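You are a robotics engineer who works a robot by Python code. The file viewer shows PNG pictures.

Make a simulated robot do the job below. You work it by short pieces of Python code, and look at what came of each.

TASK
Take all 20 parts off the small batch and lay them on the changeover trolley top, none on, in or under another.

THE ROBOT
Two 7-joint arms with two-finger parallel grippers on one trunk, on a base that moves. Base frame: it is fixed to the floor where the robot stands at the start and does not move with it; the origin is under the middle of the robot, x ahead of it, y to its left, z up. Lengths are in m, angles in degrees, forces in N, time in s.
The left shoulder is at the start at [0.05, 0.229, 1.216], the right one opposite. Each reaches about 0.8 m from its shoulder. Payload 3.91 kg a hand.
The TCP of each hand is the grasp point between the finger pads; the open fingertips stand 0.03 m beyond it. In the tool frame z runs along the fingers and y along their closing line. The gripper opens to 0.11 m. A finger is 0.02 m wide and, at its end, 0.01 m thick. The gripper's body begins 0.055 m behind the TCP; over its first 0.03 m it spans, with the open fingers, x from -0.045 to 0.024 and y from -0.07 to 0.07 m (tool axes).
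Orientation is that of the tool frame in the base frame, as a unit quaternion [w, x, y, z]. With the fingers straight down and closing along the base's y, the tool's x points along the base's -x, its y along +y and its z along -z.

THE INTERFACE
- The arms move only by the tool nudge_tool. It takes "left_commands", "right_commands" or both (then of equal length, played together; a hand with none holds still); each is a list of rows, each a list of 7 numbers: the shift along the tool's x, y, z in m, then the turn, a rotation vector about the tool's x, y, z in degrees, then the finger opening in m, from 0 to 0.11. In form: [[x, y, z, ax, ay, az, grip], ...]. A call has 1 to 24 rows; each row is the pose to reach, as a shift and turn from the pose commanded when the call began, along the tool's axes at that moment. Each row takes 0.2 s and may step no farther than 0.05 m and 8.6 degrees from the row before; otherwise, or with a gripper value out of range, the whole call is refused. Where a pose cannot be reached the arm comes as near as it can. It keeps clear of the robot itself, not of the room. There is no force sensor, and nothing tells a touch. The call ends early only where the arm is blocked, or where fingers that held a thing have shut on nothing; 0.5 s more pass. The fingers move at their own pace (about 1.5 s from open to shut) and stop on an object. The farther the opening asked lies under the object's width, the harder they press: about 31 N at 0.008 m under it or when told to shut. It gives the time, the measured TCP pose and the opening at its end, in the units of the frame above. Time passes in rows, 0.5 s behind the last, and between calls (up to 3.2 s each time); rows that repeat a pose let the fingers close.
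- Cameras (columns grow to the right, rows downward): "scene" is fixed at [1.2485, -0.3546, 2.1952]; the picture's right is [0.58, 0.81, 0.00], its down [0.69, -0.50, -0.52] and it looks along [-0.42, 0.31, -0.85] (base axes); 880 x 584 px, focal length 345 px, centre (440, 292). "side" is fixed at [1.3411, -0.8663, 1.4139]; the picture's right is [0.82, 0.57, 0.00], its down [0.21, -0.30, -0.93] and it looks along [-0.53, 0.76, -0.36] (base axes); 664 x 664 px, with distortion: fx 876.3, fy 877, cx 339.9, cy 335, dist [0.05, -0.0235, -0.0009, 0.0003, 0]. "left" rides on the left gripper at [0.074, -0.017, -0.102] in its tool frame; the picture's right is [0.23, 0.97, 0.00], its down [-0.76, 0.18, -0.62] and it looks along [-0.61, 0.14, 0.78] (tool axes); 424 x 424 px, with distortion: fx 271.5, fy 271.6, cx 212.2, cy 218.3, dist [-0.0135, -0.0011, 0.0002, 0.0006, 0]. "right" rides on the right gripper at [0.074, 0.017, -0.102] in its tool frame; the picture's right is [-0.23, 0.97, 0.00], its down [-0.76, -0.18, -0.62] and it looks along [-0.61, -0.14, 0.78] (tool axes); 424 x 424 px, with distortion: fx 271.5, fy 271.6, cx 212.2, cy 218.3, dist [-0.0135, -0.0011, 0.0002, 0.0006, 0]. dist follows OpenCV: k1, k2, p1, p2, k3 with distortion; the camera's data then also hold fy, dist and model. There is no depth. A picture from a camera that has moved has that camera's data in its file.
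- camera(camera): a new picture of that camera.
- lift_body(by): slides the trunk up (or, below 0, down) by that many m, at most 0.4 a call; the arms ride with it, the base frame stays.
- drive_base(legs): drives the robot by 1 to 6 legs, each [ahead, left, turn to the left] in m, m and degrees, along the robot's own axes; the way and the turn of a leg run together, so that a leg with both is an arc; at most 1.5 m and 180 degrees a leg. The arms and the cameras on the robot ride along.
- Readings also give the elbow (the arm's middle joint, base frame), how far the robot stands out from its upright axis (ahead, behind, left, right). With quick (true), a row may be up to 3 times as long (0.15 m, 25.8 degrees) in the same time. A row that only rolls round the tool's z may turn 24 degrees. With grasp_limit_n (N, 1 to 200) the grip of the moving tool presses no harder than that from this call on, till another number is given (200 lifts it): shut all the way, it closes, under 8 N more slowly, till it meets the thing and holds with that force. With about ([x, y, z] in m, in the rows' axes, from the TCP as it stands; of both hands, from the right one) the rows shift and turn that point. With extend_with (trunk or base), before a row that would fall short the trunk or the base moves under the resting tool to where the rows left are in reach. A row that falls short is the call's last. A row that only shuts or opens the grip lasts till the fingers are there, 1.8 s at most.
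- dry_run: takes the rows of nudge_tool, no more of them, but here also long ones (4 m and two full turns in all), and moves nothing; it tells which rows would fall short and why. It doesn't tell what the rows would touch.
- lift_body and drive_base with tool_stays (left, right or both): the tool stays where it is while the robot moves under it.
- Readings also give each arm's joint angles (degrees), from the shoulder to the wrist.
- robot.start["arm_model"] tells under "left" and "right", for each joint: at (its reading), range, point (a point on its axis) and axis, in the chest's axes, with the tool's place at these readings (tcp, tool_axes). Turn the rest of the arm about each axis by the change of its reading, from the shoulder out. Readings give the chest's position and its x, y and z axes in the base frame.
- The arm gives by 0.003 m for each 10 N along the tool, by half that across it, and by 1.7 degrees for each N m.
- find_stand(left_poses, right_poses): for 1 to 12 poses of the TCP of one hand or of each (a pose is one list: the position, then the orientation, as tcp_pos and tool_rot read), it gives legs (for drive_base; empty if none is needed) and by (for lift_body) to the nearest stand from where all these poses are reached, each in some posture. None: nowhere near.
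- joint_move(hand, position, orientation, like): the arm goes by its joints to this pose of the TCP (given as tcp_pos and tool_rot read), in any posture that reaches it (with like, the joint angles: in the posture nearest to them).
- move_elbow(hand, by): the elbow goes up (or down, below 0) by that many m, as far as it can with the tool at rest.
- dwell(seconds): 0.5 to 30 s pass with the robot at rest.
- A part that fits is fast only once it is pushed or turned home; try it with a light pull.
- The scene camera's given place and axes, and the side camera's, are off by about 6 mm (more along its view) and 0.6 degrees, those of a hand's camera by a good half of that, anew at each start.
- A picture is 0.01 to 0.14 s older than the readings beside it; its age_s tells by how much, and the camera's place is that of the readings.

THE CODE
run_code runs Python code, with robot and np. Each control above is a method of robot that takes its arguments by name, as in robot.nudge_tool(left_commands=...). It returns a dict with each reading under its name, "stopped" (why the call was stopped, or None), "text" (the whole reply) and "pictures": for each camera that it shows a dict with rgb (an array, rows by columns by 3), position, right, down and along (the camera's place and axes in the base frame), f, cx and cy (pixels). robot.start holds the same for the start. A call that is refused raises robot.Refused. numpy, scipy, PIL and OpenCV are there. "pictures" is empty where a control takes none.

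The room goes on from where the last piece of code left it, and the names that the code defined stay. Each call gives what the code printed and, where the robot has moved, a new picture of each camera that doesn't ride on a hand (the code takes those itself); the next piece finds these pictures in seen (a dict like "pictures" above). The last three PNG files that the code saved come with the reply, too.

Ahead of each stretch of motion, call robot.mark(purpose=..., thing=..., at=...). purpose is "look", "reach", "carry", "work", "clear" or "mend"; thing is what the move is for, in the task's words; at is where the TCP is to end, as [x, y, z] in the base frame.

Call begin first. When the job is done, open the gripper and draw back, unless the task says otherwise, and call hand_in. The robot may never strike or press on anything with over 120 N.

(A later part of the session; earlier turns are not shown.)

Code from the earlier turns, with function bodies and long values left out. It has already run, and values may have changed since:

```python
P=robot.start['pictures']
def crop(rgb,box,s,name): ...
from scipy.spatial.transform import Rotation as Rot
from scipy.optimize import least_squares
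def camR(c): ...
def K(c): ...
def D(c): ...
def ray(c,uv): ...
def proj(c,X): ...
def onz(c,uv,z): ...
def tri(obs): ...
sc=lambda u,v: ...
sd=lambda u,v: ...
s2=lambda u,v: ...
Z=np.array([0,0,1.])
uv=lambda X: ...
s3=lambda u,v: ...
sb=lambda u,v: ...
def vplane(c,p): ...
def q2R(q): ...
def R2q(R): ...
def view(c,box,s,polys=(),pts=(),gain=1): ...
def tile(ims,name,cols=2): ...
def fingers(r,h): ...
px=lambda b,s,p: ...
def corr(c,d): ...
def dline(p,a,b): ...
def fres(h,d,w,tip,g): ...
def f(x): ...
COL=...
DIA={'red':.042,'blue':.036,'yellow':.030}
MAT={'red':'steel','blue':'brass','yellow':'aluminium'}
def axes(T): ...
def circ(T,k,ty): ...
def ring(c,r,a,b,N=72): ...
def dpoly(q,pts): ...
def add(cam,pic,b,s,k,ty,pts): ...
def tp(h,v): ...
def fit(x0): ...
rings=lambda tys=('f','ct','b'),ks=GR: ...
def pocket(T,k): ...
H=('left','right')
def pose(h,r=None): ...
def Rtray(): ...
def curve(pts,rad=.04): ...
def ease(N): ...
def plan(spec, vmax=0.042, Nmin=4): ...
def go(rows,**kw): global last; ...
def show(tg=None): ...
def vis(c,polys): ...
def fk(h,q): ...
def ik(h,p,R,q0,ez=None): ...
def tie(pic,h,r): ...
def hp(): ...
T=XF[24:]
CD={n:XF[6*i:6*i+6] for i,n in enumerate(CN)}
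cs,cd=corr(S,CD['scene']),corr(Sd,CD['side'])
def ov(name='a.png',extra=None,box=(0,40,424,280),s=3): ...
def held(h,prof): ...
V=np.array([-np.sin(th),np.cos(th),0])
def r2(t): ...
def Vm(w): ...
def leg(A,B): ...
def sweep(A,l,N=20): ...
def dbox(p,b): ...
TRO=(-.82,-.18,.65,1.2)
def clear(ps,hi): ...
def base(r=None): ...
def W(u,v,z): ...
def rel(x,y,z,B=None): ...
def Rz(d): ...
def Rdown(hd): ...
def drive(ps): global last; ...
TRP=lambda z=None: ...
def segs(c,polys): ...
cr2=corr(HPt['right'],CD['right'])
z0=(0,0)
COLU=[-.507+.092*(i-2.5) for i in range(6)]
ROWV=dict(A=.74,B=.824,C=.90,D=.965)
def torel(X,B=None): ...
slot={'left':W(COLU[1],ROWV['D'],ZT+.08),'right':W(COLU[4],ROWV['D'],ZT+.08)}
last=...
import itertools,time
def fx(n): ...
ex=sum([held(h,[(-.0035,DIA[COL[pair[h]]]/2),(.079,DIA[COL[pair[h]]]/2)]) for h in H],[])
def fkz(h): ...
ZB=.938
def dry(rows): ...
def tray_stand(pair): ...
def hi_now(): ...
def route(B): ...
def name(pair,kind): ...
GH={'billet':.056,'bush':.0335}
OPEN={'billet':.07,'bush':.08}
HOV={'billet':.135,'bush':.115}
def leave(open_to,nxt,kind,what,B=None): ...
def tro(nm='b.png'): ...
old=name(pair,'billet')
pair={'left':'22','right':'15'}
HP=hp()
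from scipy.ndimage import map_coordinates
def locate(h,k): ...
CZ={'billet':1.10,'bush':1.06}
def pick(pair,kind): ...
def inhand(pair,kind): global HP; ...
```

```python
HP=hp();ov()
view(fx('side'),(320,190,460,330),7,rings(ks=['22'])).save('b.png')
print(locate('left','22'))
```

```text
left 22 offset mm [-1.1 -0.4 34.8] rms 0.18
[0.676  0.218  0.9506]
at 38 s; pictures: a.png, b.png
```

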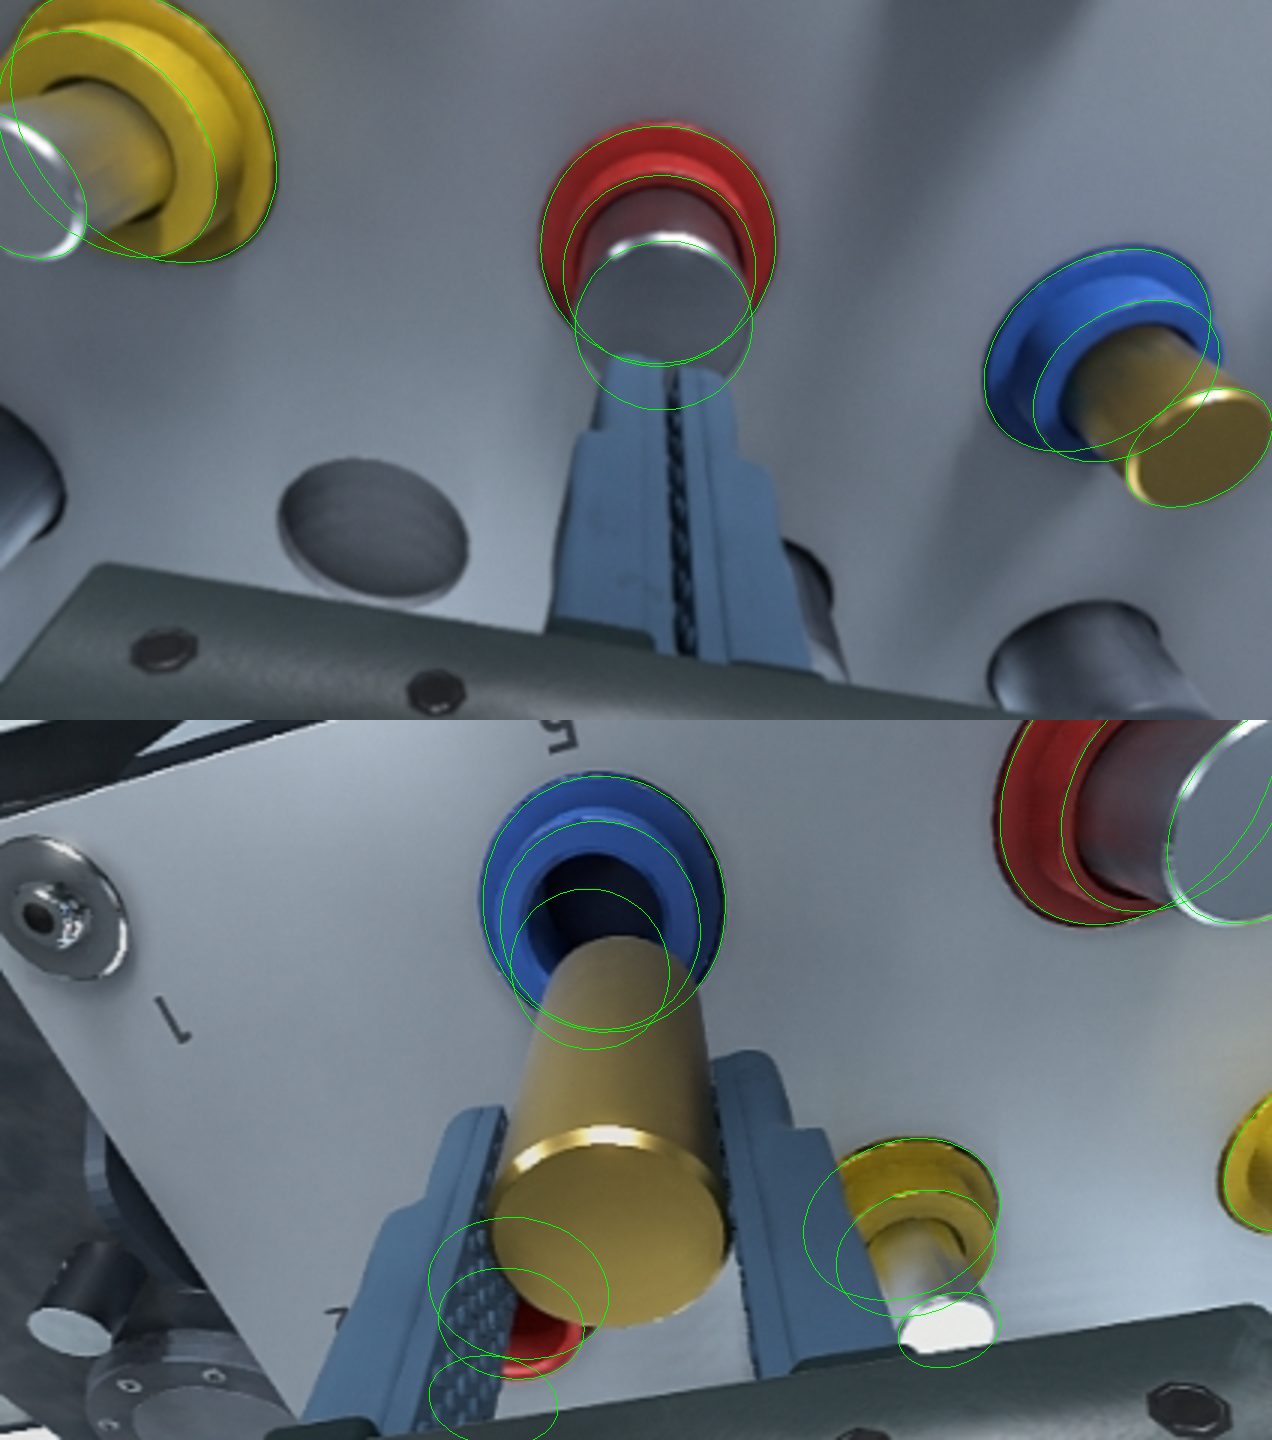

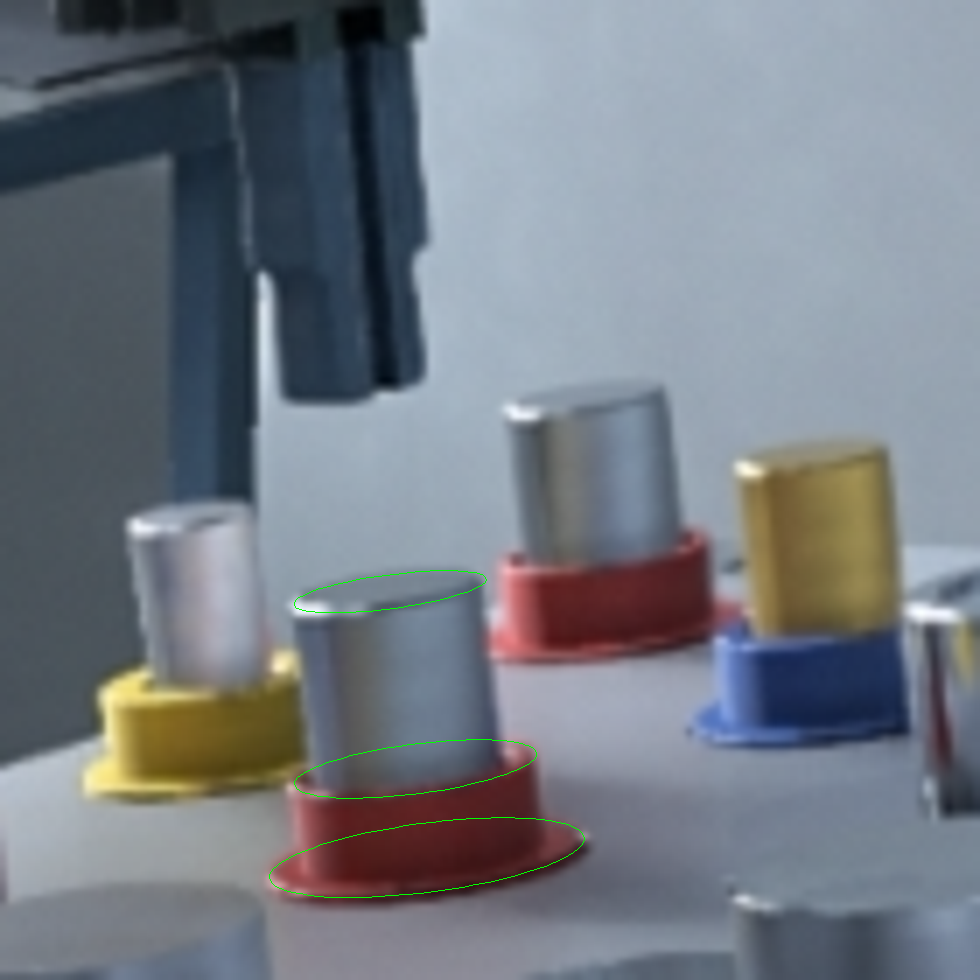

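```python
a,b,n=axes(T);t_=pocket(T,'22')-a*.0018-b*.0003+n*.054
rows=plan({'left':dict(pts=[t_+n*.04,t_],R=Rtray(),grip=.065,r1=.03)},vmax=.022)
rows['left']=[[0,0,0,0,0,0,.065]]+rows['left']+[rows['left'][-1][:6]+[0.0]]
robot.mark(purpose='mend',thing='steel billet that slipped from the fingers',at=t_.tolist())
go(rows);show({'left':t_});A_=hp()
go({'left':[[0,0,-z,0,0,0,0] for z in(.002,.005,.009,.014,.018)]});show({'left':t_+n*.018});HP=hp()
tile([view(corr(x['left'],CD['left']),(130,70,310,260),4) for x in(A_,HP)],'a.png')
view(fx('side'),(320,190,460,330),7,rings(ks=['22'])).save('b.png')
```

```text
left [0.6659 0.2201 1.0022] uv [0.621  0.3259 1.0022] gap 0.0418 z [ 0.1791 -0.0332 -0.9833] err [ 0.6  0.3 -1.3]
right [ 0.4795 -0.1156  1.0727] uv [ 0.4919 -0.0357  1.0727] gap 0.0356 z [ 0.1363 -0.0215 -0.9904] 
t 42.3 [0.1109, 0.1276, -9.5] [0.567, 0.295, 0.475, 0.51] [0.1102, 0.1242, 1.1479]
left [0.6637 0.2205 1.0208] uv [0.6188 0.3259 1.0208] gap 0.0418 z [ 0.1773 -0.031  -0.9837] err [ 1.7  0.1 -0.4]
right [ 0.4797 -0.1154  1.0727] uv [ 0.4921 -0.0355  1.0727] gap 0.0356 z [ 0.1322 -0.0232 -0.9909] 
t 43.6 [0.1109, 0.1276, -9.4] [0.564, 0.295, 0.476, 0.51] [0.1105, 0.1243, 1.1479]
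at 44 s; pictures: scene, side, a.png, b.png
```

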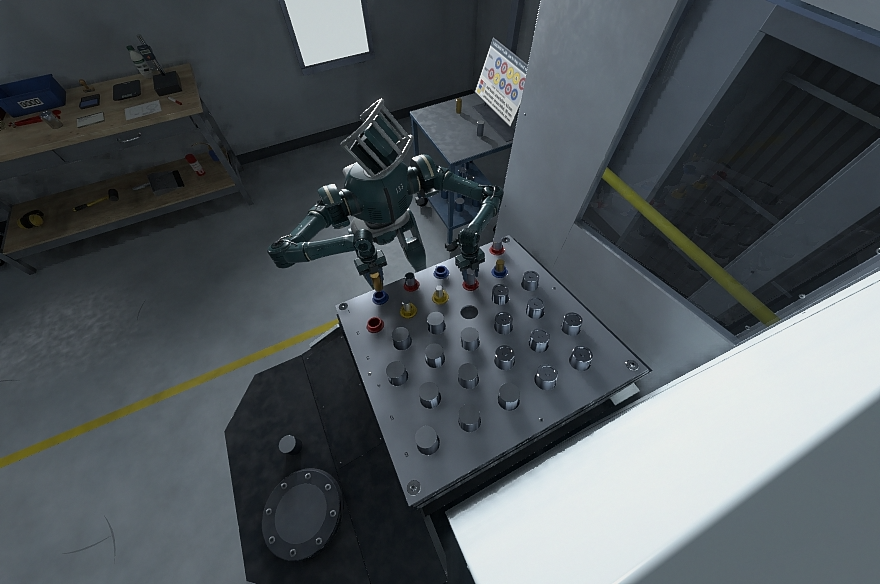

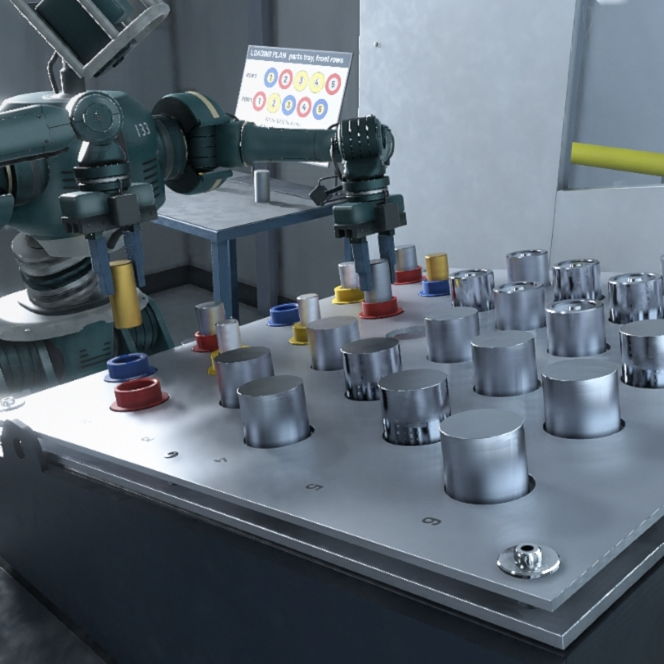

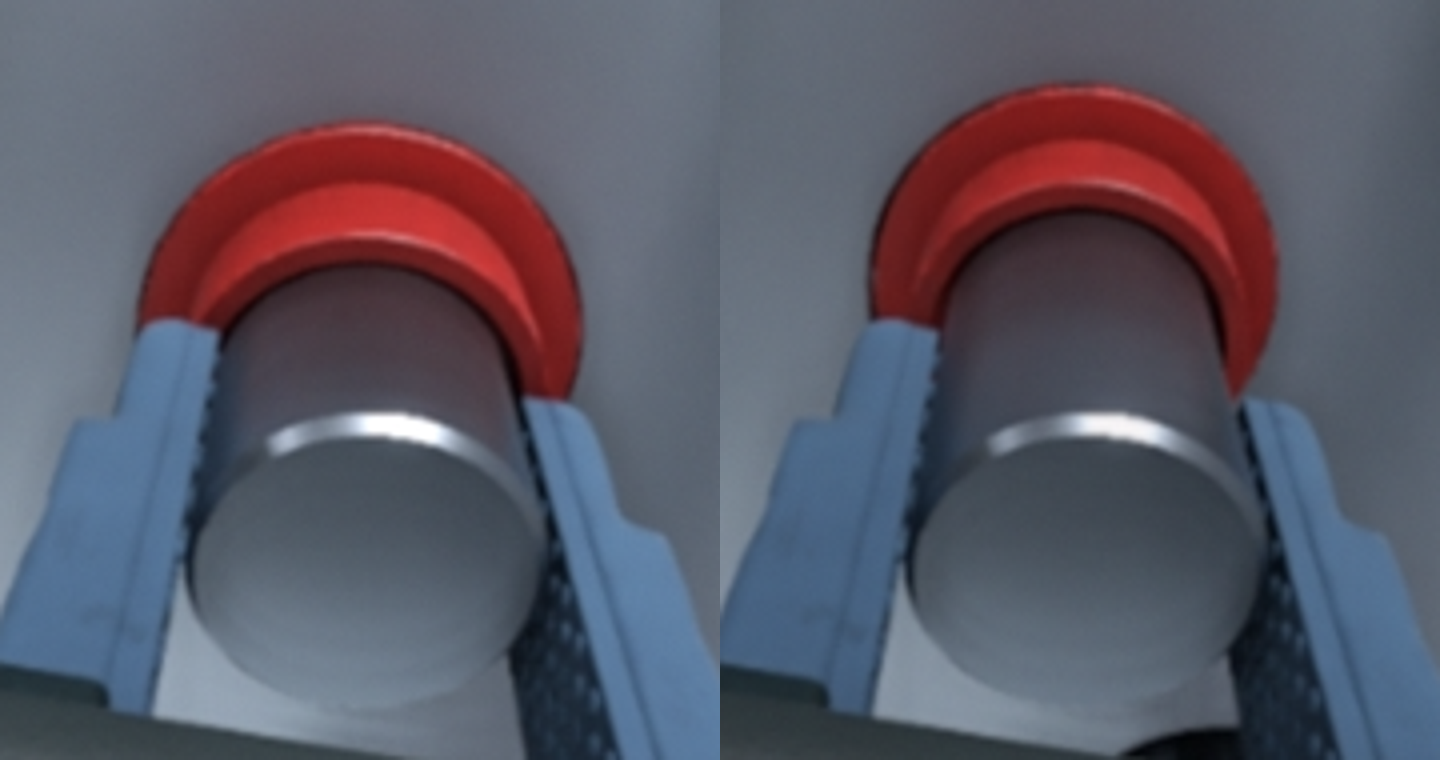

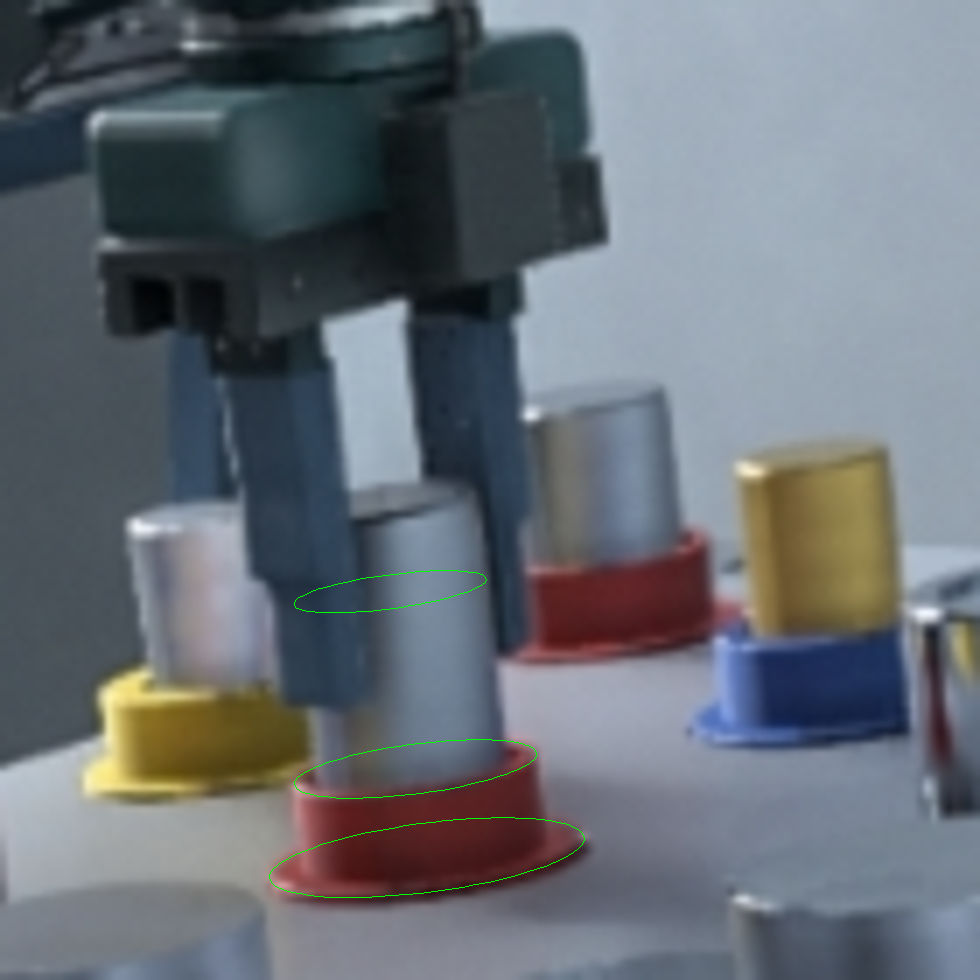

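```python
def plan(spec,vmax=.042,Nmin=4):
    for N in range(Nmin,24):
        rows={};ok=True
        for h,sp in spec.items():
            p0,R0=pose(h);c,s=curve([p0]+list(sp['pts']),sp.get('rad',.04));rv=Rot.from_matrix(R0.T@sp['R']).as_rotvec(degrees=True)
            g=np.linspace(0,s[-1],400);w=np.ones(400)
            if 'slow' in sp: d,k=sp['slow'];w=np.maximum(w,np.interp(g,[0,d,d+.025],[k,k,1]))
            if 'soft' in sp: d,k=sp['soft'];w=np.maximum(w,np.interp(s[-1]-g,[0,d,d+.025],[k,k,1]))
            cw=np.r_[0,np.cumsum(w[1:])];t=(np.arange(N)+.5);v=np.minimum(1,np.minimum(t/2.,(N-t)/3.));e=np.cumsum(v)/v.sum()
            ss=np.interp(e*cw[-1],cw,g);X=np.c_[[np.interp(ss,s,c[:,i]) for i in range(3)]].T
            a=sp.get('r0',0);b=max(a+.005,s[-1]-sp.get('r1',0));w=np.clip((ss-a)/(b-a),0,1);w[-1]=1
            r=np.c_[(X-p0)@R0,np.outer(w,rv),np.full(N,sp['grip'])];d=np.diff(np.r_[np.zeros((1,7)),r],axis=0)
            if np.linalg.norm(d[:,:3],axis=1).max()>vmax or np.linalg.norm(d[:,3:6],axis=1).max()>7: ok=False
            rows[h]=r.tolist()
        if ok: return rows
    raise Exception('too long')
spec={'left':dict(pts=[pose('left')[0]+n*.08-a*.002,rel(.47,.138,1.10)],R=Rdown(base()[2]),grip=0,r0=.042,slow=(.03,4)),
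      'right':dict(pts=[rel(.47,-.138,1.10)],R=Rdown(base()[2]),grip=0)}
rows=plan(spec,vmax=.032);print(np.array(rows['left'])[:,:3]);dry(rows)
robot.mark(purpose='carry',thing=name(pair,'billet')+' to the changeover trolley top',at=spec['left']['pts'][-1].tolist());go(rows);show();inhand(pair,'billet');
```

```text
[[ 0.0001 -0.     -0.0022]
 [ 0.0003 -0.     -0.0086]
 [ 0.0006 -0.     -0.0172]
 [ 0.0009 -0.     -0.0258]
 [ 0.0012 -0.     -0.0348]
 [ 0.0019 -0.0004 -0.048 ]
 [ 0.0119 -0.0106 -0.0753]
 [ 0.0296 -0.0302 -0.0855]
 [ 0.0409 -0.0429 -0.0879]
 [ 0.0447 -0.0472 -0.0887]]
left [0.5952 0.1851 1.099 ] uv [0.557  0.2798 1.099 ] gap 0.0418 z [ 0.0078 -0.0026 -1.    ] 
right [ 0.5509 -0.0879  1.1   ] uv [0.5579 0.0033 1.1   ] gap 0.0356 z [ 0.002  -0.0002 -1.    ] 
t 46.6 [0.1109, 0.1276, -9.4] [0.515, 0.295, 0.447, 0.448] [0.1104, 0.1244, 1.1477]
at 47 s; pictures: scene, side, a.png
```

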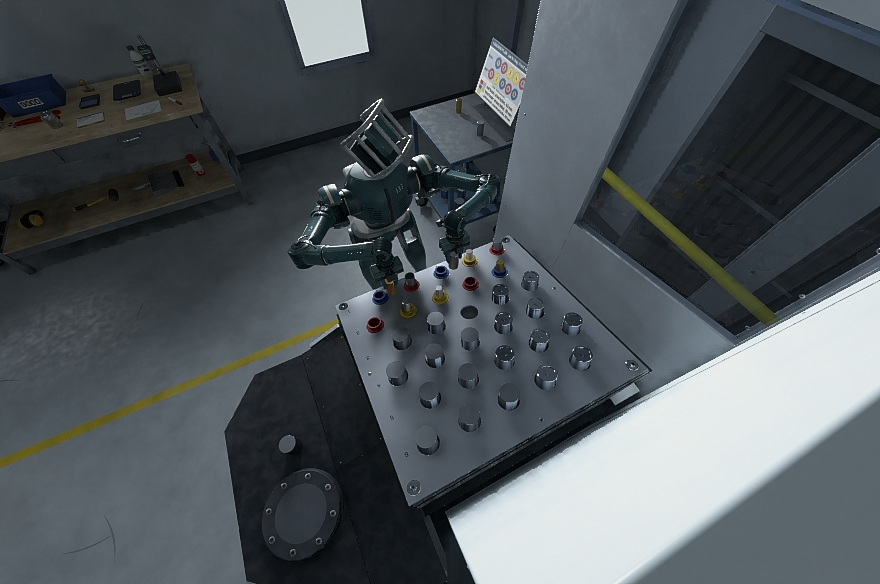

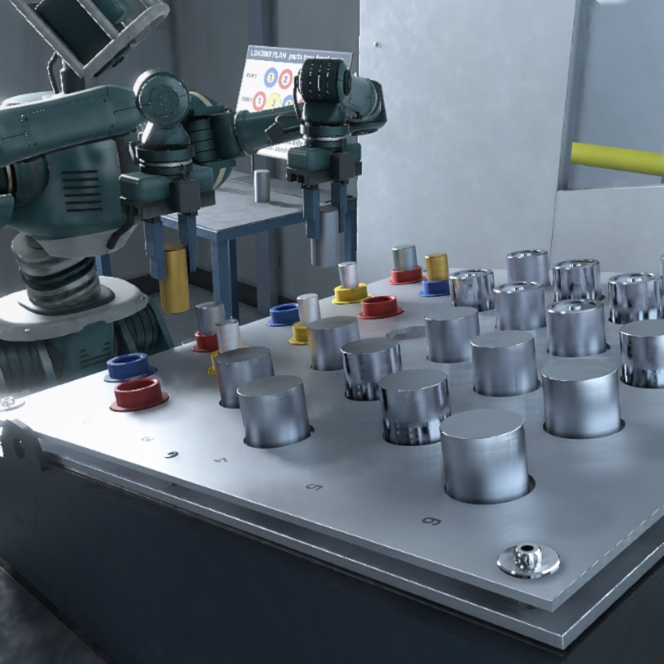

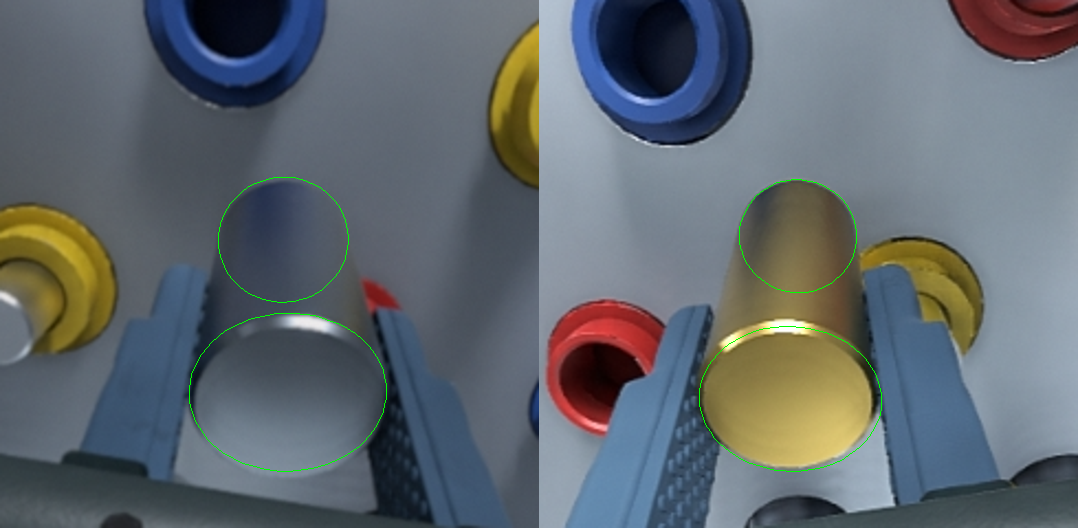

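```python
def place(pair,kind,row,col,z,bv=.37):
    global slot
    slot={'left':W(COLU[col],ROWV[row],z['left']),'right':W(COLU[col+3],ROWV[row],z['right'])}
    B=(float(np.clip((COLU[col]+COLU[col+3])/2,-.56,-.44)),bv,90.)
    ps=route(B);robot.mark(purpose='carry',thing=name(pair,kind)+' to the changeover trolley top',at=slot['right'].tolist())
    g0={h:last[h+'_finger_gap'] for h in H};drive(ps)
    assert not last['stopped'] and all(abs(last[h+'_finger_gap']-g0[h])<.002 for h in H)
    rows=plan({h:dict(pts=[slot[h]+Z*(.115 if kind=='billet' else .11),slot[h]],R=Rdown(90),grip=0,rad=.05,r1=.04,soft=(.008,3)) for h in H},vmax=.036)
    dry(rows);go(rows);show(slot)
place(pair,'billet','D',2,{'left':ZB-.005,'right':ZB-.0015})
inhand(pair,'billet');tro()
```

```text
via (-0.3, 0.15, 45) {'tro': 0.07, 'tab': 0.111, 'sign': 0.126, 'mach': 0.125}
base [-0.444  0.37  89.897] asked [-0.44  0.37 90.  ] t 51.4
left [-0.3897  1.0432  0.935 ] uv [-0.5548  0.9655  0.935 ] gap 0.0418 z [ 0.0015  0.0013 -1.    ] err [-1.7  0.8  2. ]
right [-0.1174  0.9973  0.938 ] uv [-0.2787  0.9647  0.938 ] gap 0.0356 z [ 0.0043  0.0011 -1.    ] err [-1.7  0.   1.5]
t 53.7 [-0.3757, 0.4375, 80.5] [0.644, 0.295, 0.354, 0.394] [-0.3782, 0.4377, 1.1469]
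at 54 s; pictures: scene, side, a.png, b.png
```

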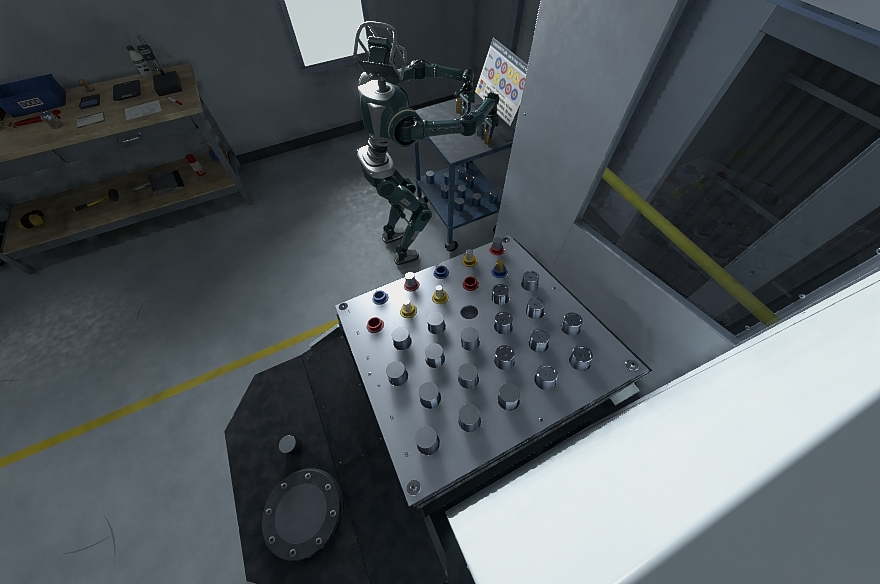

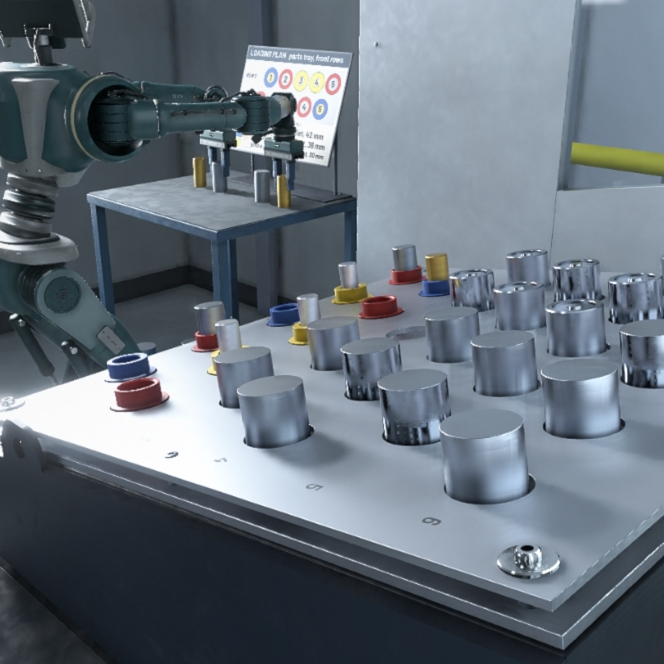

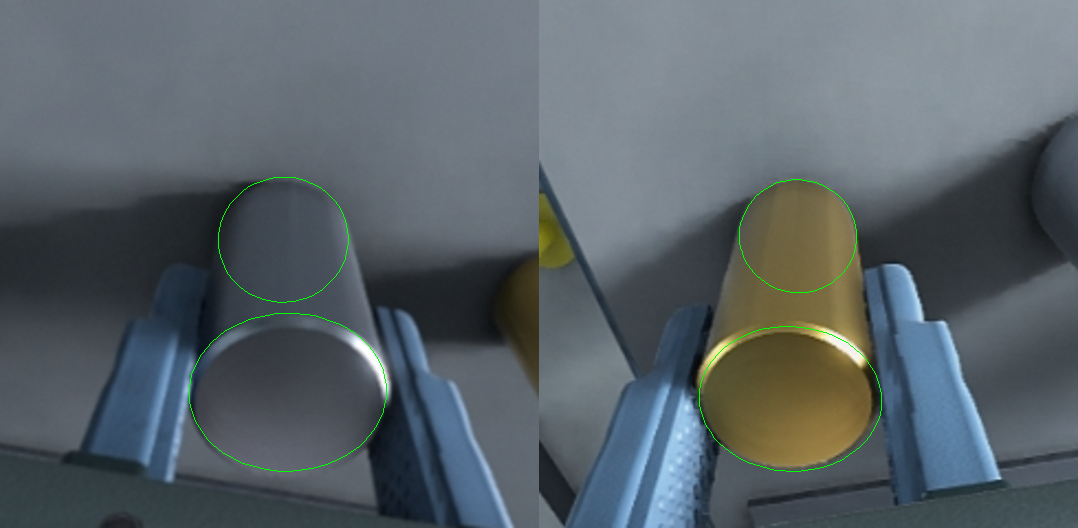

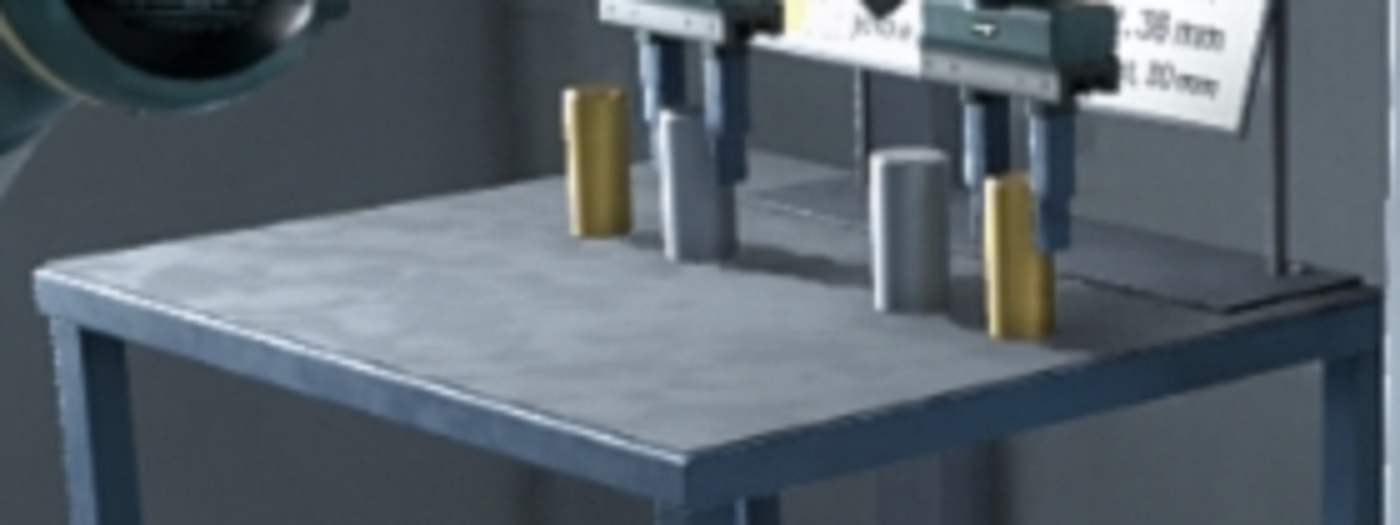

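```python
GH['billet']=.055
def pick(pair,kind):
    a,b,n=axes(T);tg={h:locate(h,pair[h])+n*GH[kind]+a*(-.0003 if kind=='billet' else 0) for h in H}
    wd={h:DIA[COL[pair[h]]] if kind=='billet' else .054 for h in H}
    rows=plan({h:dict(pts=[tg[h]+n*.04,tg[h]],R=Rtray(),grip=OPEN[kind],r1=.03) for h in H},vmax=.022)
    for h in H: rows[h].append(rows[h][-1][:6]+[0.0])
    dry(rows);robot.mark(purpose='reach',thing=name(pair,kind)+' of the small batch',at=tg['right'].tolist());go(rows);show(tg)
    assert not last['stopped'] and all(abs(last[h+'_finger_gap']-wd[h])<.004 for h in H)
    bi=kind=='billet'
    spec={h:dict(pts=[pose(h)[0]+n*(.10 if bi else .08),rel(.47,.138*s,CZ[kind])],R=Rdown(base()[2]),grip=0,rad=.04,r0=.06 if bi else .045,slow=(.04 if bi else .025,5)) for h,s in zip(H,(1,-1))}
    rows=plan(spec,vmax=.034);dry(rows)
    robot.mark(purpose='carry',thing=name(pair,kind)+' to the changeover trolley top',at=spec['right']['pts'][-1].tolist());go(rows);show()
    assert not last['stopped'] and all(abs(last[h+'_finger_gap']-wd[h])<.004 for h in H)
old=name(pair,'billet');pair={'left':'12','right':'24'}
leave(.066,pair,'billet',old);print(last['left_joint angles'],last['right_joint angles'])
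HP=hp();ov(s=2.2);[locate(h,pair[h]) for h in H];
```

```text
via (-0.4, 0.1, 25) {'tro': 0.071, 'tab': 0.11, 'sign': 0.078, 'mach': 0.088}
STOPPED time: 69.1
left_tcp_pos: [0.5222, 0.3262, 1.0571]
left_tool_rot: [0.092, 0.068, 0.993, -0.007]
left_finger_gap: 0.0696
left_joint angles: [103.3, 50.7, -85.2, 123.0, -84.8, 94.8, -107.5]
left_elbow: [0.4237, 0.6213, 1.195]
right_tcp_pos: [0.5988, -0.0466, 1.0817]
right_tool_rot: [0.094, 0.068, 0.993, -0.007]
right_finger_gap: 0.0699
right_joint angles: [104.4, 39.0, -88.1, 92.4, -87.0, 94.1, -126.3]
right_elbow: [0.3445, -0.2411, 1.2116]
trunk travel left (down, up): [-0.367, 0.136]
robot x, y, heading: [0.1102, 0.202, -7.7]
stands out: [0.55, 0.295, 0.517, 0.472]
chest position: [0.1111, 0.202, 1.1465]
chest axes: [[0.9908, -0.135, -0.0002], [0.135, 0.9908, 0.0001], [0.0001, -0.0002, 1.0]]
stopped in leg 2: the robot was blocked; the commanded pose is now the measured one
base [0.077 0.217 1.641] asked [0.09  0.215 0.   ] t 69.1
left [0.5222 0.3262 1.0571] uv [0.4619 0.4071 1.0571] gap 0.0696 z [ 0.1819 -0.0264 -0.983 ] err [-18.3  17.1  -2.5]
right [ 0.5988 -0.0466  1.0817] uv [0.5984 0.0518 1.0817] gap 0.0699 z [ 0.1858 -0.0267 -0.9822] err [-5.2 16.6 -1.7]
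t 69.1 [0.1102, 0.202, -7.7] [0.55, 0.295, 0.517, 0.472] [0.1111, 0.202, 1.1465]
[103.3, 50.7, -85.2, 123.0, -84.8, 94.8, -107.5] [104.4, 39.0, -88.1, 92.4, -87.0, 94.1, -126.3]
left 12 offset mm [-1.8  1.8 34.6] rms 0.16
right 24 offset mm [ 0.8 -1.1 34.6] rms 0.4
at 69 s; pictures: scene, side, a.png
```

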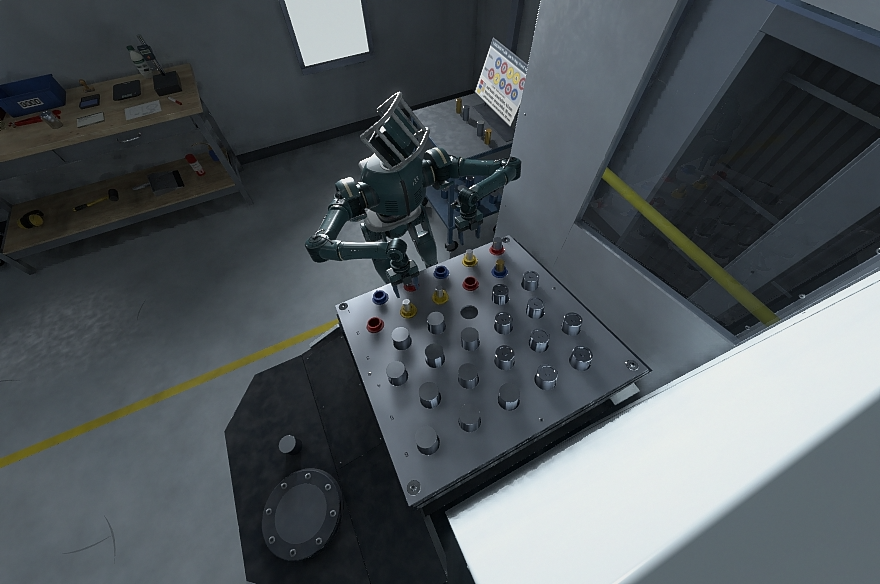

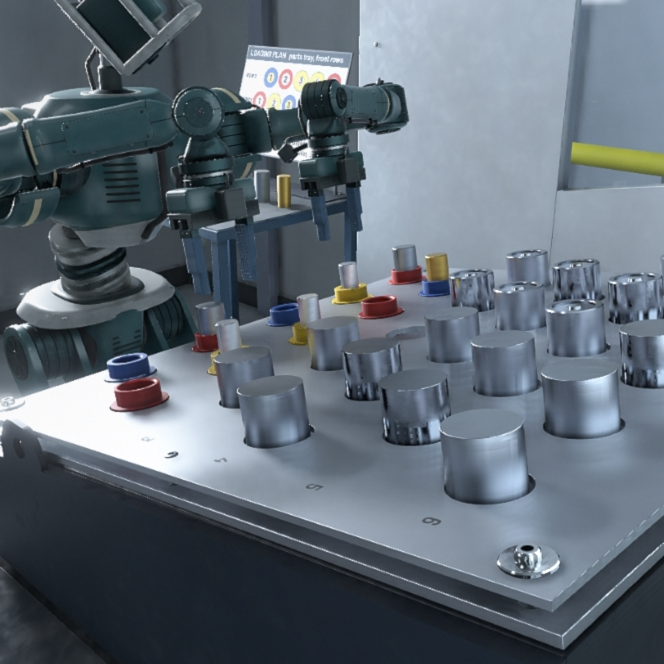

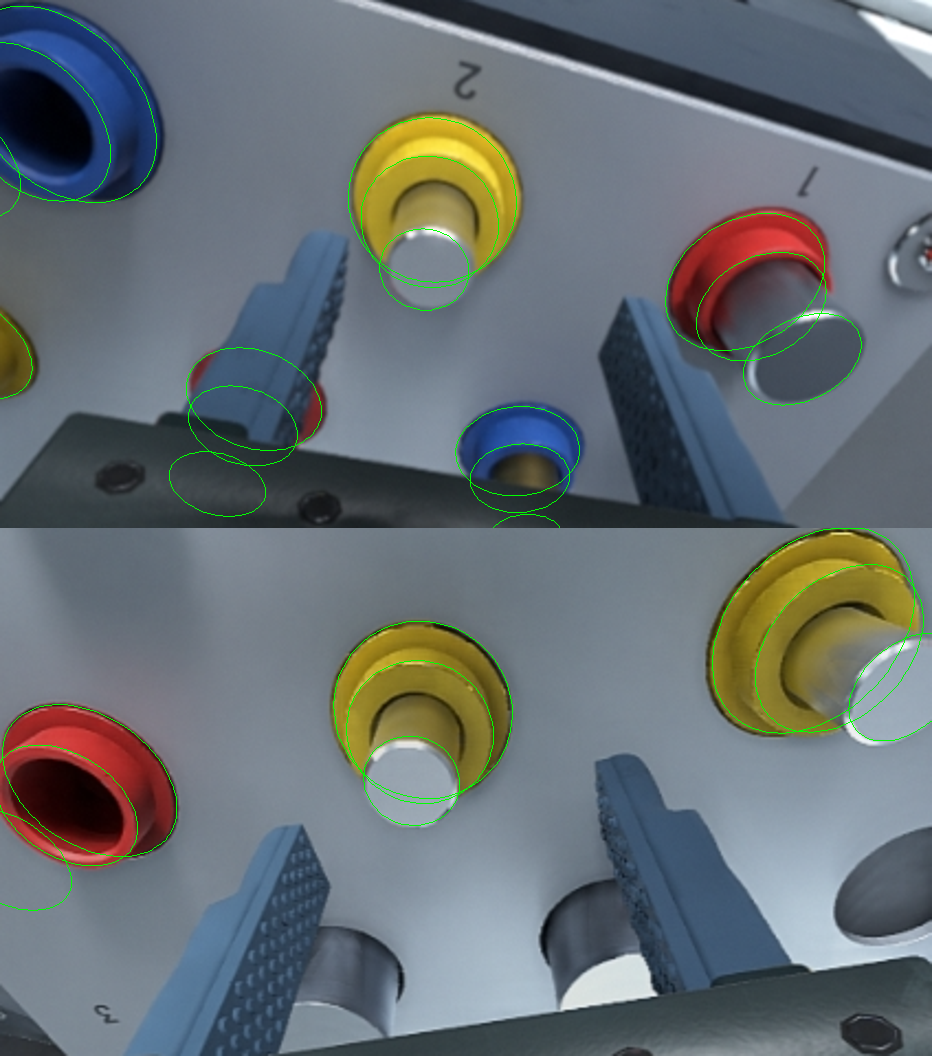

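```python
c0l,c0r=corr(P['left'],CD['left']),corr(P['right'],CD['right'])
for nm,pr,pl in [('h1 low',(586,62),(336,188)),('h1 up',(585,107),(310,236)),('h2 low',(668,56),(406,217)),('h2 up',(664,95),(389,268)),('seam low',(605,80),(384,195)),('seam up',(683,135),(318,315))]:
    X,e=tri([(c0r,px(z0,2.3,pr)),(c0l,px(z0,2.3,pl))]);print(nm,uv(X),e)
print('elbow',uv(np.array(last['left_elbow'])))
for p in [(775,135),(975,222)]: print(uv(onz(c0l,px(z0,2.3,p),0)),uv(onz(c0l,px(z0,2.3,p),0.1)))
X,e=tri([(c0l,px(z0,2.3,(800,186))),(cr2,px(z0,3.4,(267,286)))]);print('machine screw',uv(X),e)
tile([view(corr(HP[h],CD[h]),(0,0,424,300),2) for h in H],'a.png')
view(fx('scene'),(290,80,560,330),5,gain=1.4).save('b.png')
```

```text
h1 low [0.3935 0.2105 0.2876] [0.0016, 0.0016]
h1 up [0.4337 0.2024 0.3811] [0.0028, 0.0028]
h2 low [0.3943 0.3125 0.2802] [0.0012, 0.0012]
h2 up [0.4363 0.3043 0.3559] [0.0117, 0.0117]
seam low [0.43   0.2632 0.0882] [0.0026, 0.0026]
seam up [0.4342 0.2619 0.5952] [0.0012, 0.0012]
elbow [0.3165 0.6822 1.195 ]
[0.0967 0.8538 0.    ] [0.0989 0.8119 0.1   ]
[0.0654 1.2924 0.    ] [0.0702 1.2152 0.1   ]
machine screw [0.1435 0.8538 0.1954] [0.0029, 0.0029]
at 69 s; pictures: a.png, b.png
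```

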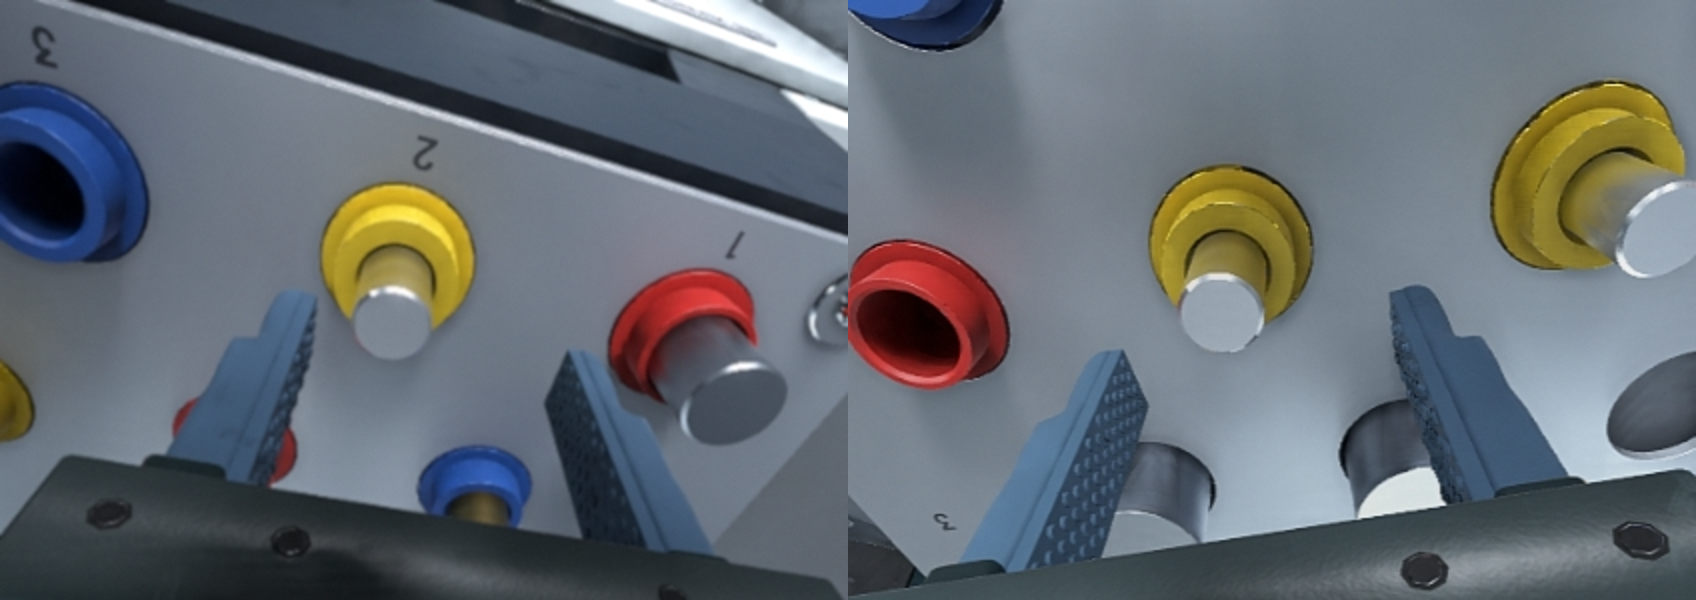

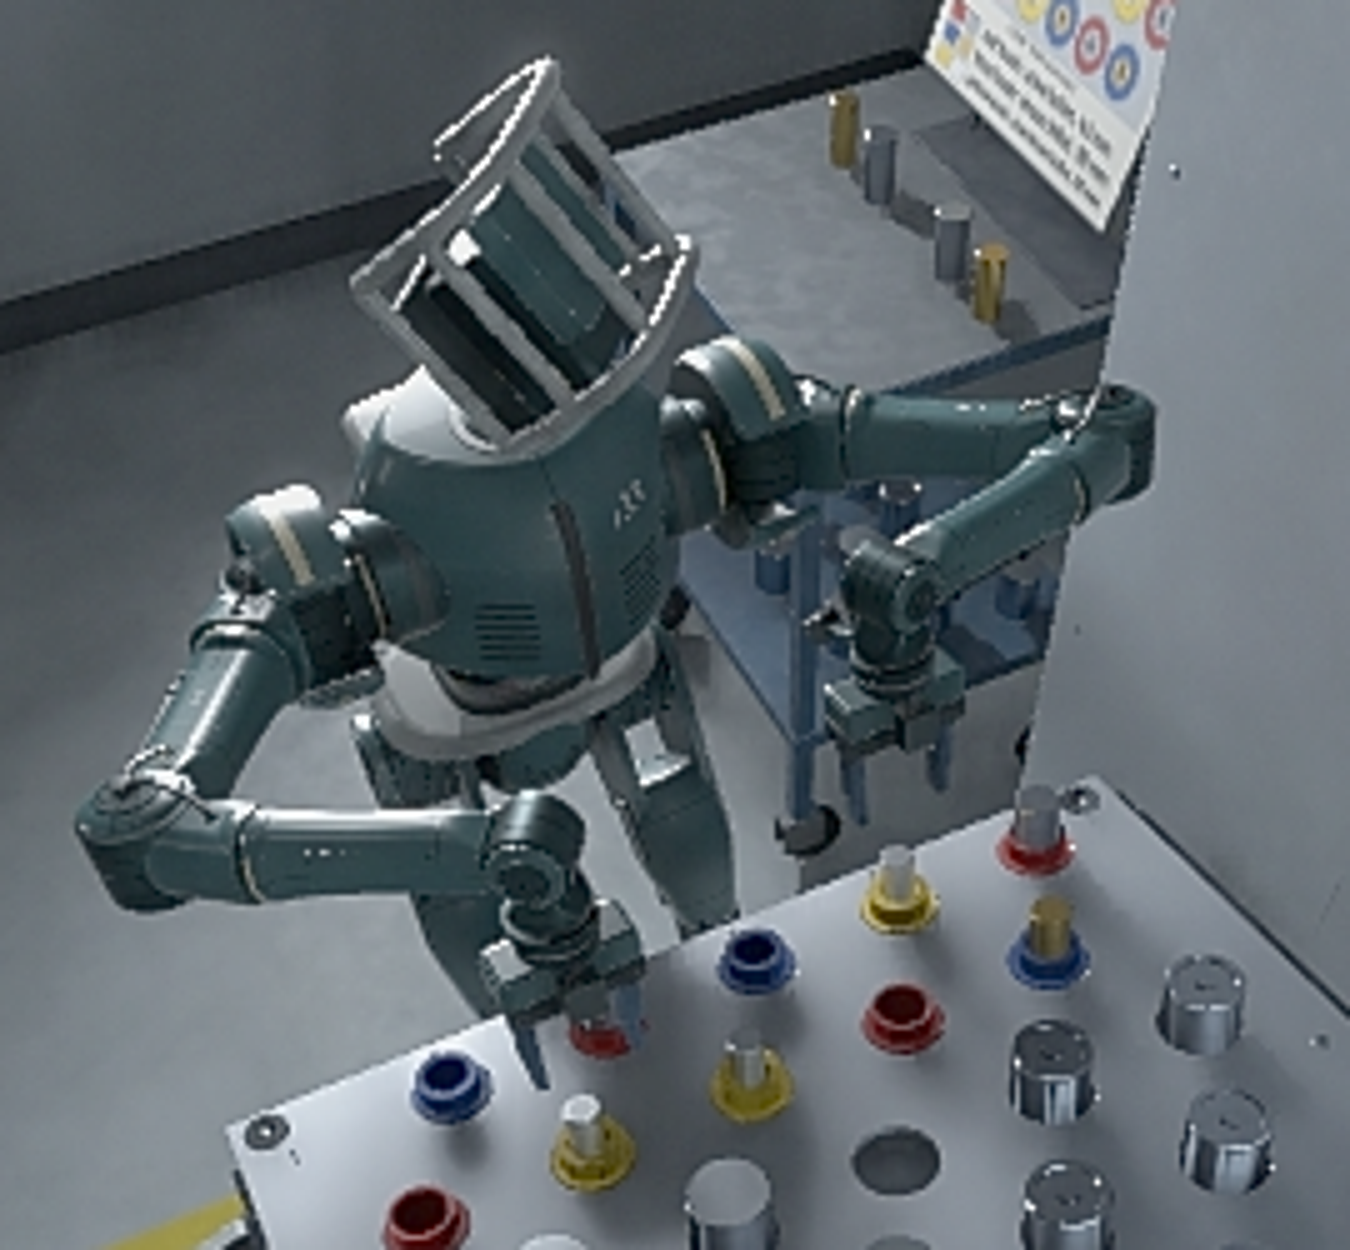

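```python
def relray(c,p,B):
    o,d=ray(c,p);o2=torel(o,B);return o2,torel(o+d,B)-o2
def tri2(rs):
    A=np.zeros((3,3));b=np.zeros(3)
    for o,d in rs: M=np.eye(3)-np.outer(d,d);A+=M;b+=M@o
    X=np.linalg.solve(A,b);return X,[round(float(np.linalg.norm(np.cross(X-o,d))),3) for o,d in rs]
B1=(-.299,.099,35);B2=(-.444,.37,89.9)
print('right knee front',tri2([relray(cs,px((310,170),7,(487,625)),B1),relray(cs,(431,217),B2)]))
for B,c,p in[(B2,cs,(431,217)),(B2,cd,(141,358)),(B1,cs,px((310,170),7,(487,625)))]:
    o,d=relray(c,p,B);print([ (o+d*(y-o[1])/d[1]).round(3) for y in(-.08,-.12,-.16)])
```

```text
right knee front (array([ 0.1885, -0.1471,  0.4096]), [0.025, 0.025])
[array([ 0.234, -0.08 ,  0.296]), array([ 0.216, -0.12 ,  0.342]), array([ 0.198, -0.16 ,  0.388])]
[array([ 0.152, -0.08 ,  0.521]), array([ 0.127, -0.12 ,  0.54 ]), array([ 0.102, -0.16 ,  0.56 ])]
[array([ 0.135, -0.08 ,  0.338]), array([ 0.174, -0.12 ,  0.41 ]), array([ 0.214, -0.16 ,  0.482])]
at 69 s; pictures: none, as the robot has not moved
```

```python
LOW=[(0,0,.30)];TAB=(.39,2,-1,1)
def tray_stand(pair): return (-.005,float(min(.26,np.mean([pocket(T,pair[h])@V for h in H]))),0.)
def route(B):
    A=base();hi=hi_now();best=None;lim=min(dbox(A,TRO),dbox(B,TRO))-.3
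    for u,v,t in itertools.product((-.25,-.3,-.35,-.4,-.45,-.5),(.05,.1,.15,.2,.25),(15,25,35,45,55)):
        M=(u,v,t);c=clear([A,M,B],hi);ls=[leg(A,M),leg(M,B)]
        cost=sum(np.hypot(np.hypot(l[0],l[1]),np.radians(l[2])*.4) for l in ls)+10*(max(0,.12-c['mach'])+max(0,.11-c['sign'])+2*max(0,min(.08,lim)-c['tro']))
        if best is None or cost<best[0]: best=(cost,M,c)
    print('via',best[1],best[2])
    assert min(best[2]['mach'],best[2]['sign'])>.05 and best[2]['tro']>.015
    return [best[1],B]
def leave(open_to,nxt,kind,what,B=None):
    a,b,n=axes(T);B=B or tray_stand(nxt);dh=base()[2]-B[2];spec={}
    for h in H:
        q=torel(pocket(T,nxt[h])+n*HOV[kind],B);q[0]=min(q[0],.52);e=rel(*q);p=pose(h)[0]
        spec[h]=dict(pts=[np.r_[p[:2],max(p[2]+.085,min(e[2],1.02))],e],R=Rz(dh)@Rtray(),grip=open_to,rad=.04,r0=.05)
    rows=plan(spec,vmax=.036)
    for h in H:
        for r in rows[h]:
            if r[2]<-.05: r[6]=OPEN[kind]
        rows[h]=[[0,0,0,0,0,0,open_to]]+rows[h]
    dry(rows);robot.mark(purpose='clear',thing=what,at=spec['right']['pts'][-1].tolist());go(rows)
    assert not last['stopped']
    ps=route(B)
    robot.mark(purpose='reach',thing=name(nxt,kind)+' of the small batch',at=(pocket(T,nxt['right'])+n*GH[kind]).tolist())
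    drive(ps);show({h:pocket(T,nxt[h])+n*HOV[kind] for h in H})
pick(pair,'billet');inhand(pair,'billet');
```

```text
left 12 offset mm [-1.8  1.8 34.6] rms 0.16
right 24 offset mm [ 0.8 -1.1 34.6] rms 0.4
left [0.5526 0.3075 0.9804] uv [0.495  0.3936 0.9804] gap 0.0292 z [ 0.1848 -0.0356 -0.9821] err [-1.  -1.2 -0.2]
right [ 0.6188 -0.0652  1.0043] uv [0.6211 0.0367 1.0043] gap 0.0292 z [ 0.1874 -0.0295 -0.9818] err [-0.3  1.7 -0.6]
t 71.8 [0.1104, 0.202, -7.6] [0.573, 0.295, 0.502, 0.477] [0.1111, 0.2021, 1.1466]
left [0.5956 0.2758 1.1013] uv [0.5426 0.3694 1.1013] gap 0.0295 z [ 0.0045  0.0077 -1.    ] 
right [0.559  0.0018 1.1022] uv [0.5512 0.0931 1.1022] gap 0.0292 z [-0.0021 -0.0019 -1.    ] 
t 75.6 [0.1104, 0.202, -7.6] [0.519, 0.295, 0.445, 0.444] [0.1094, 0.2023, 1.1457]
at 76 s; pictures: scene, side, a.png
```

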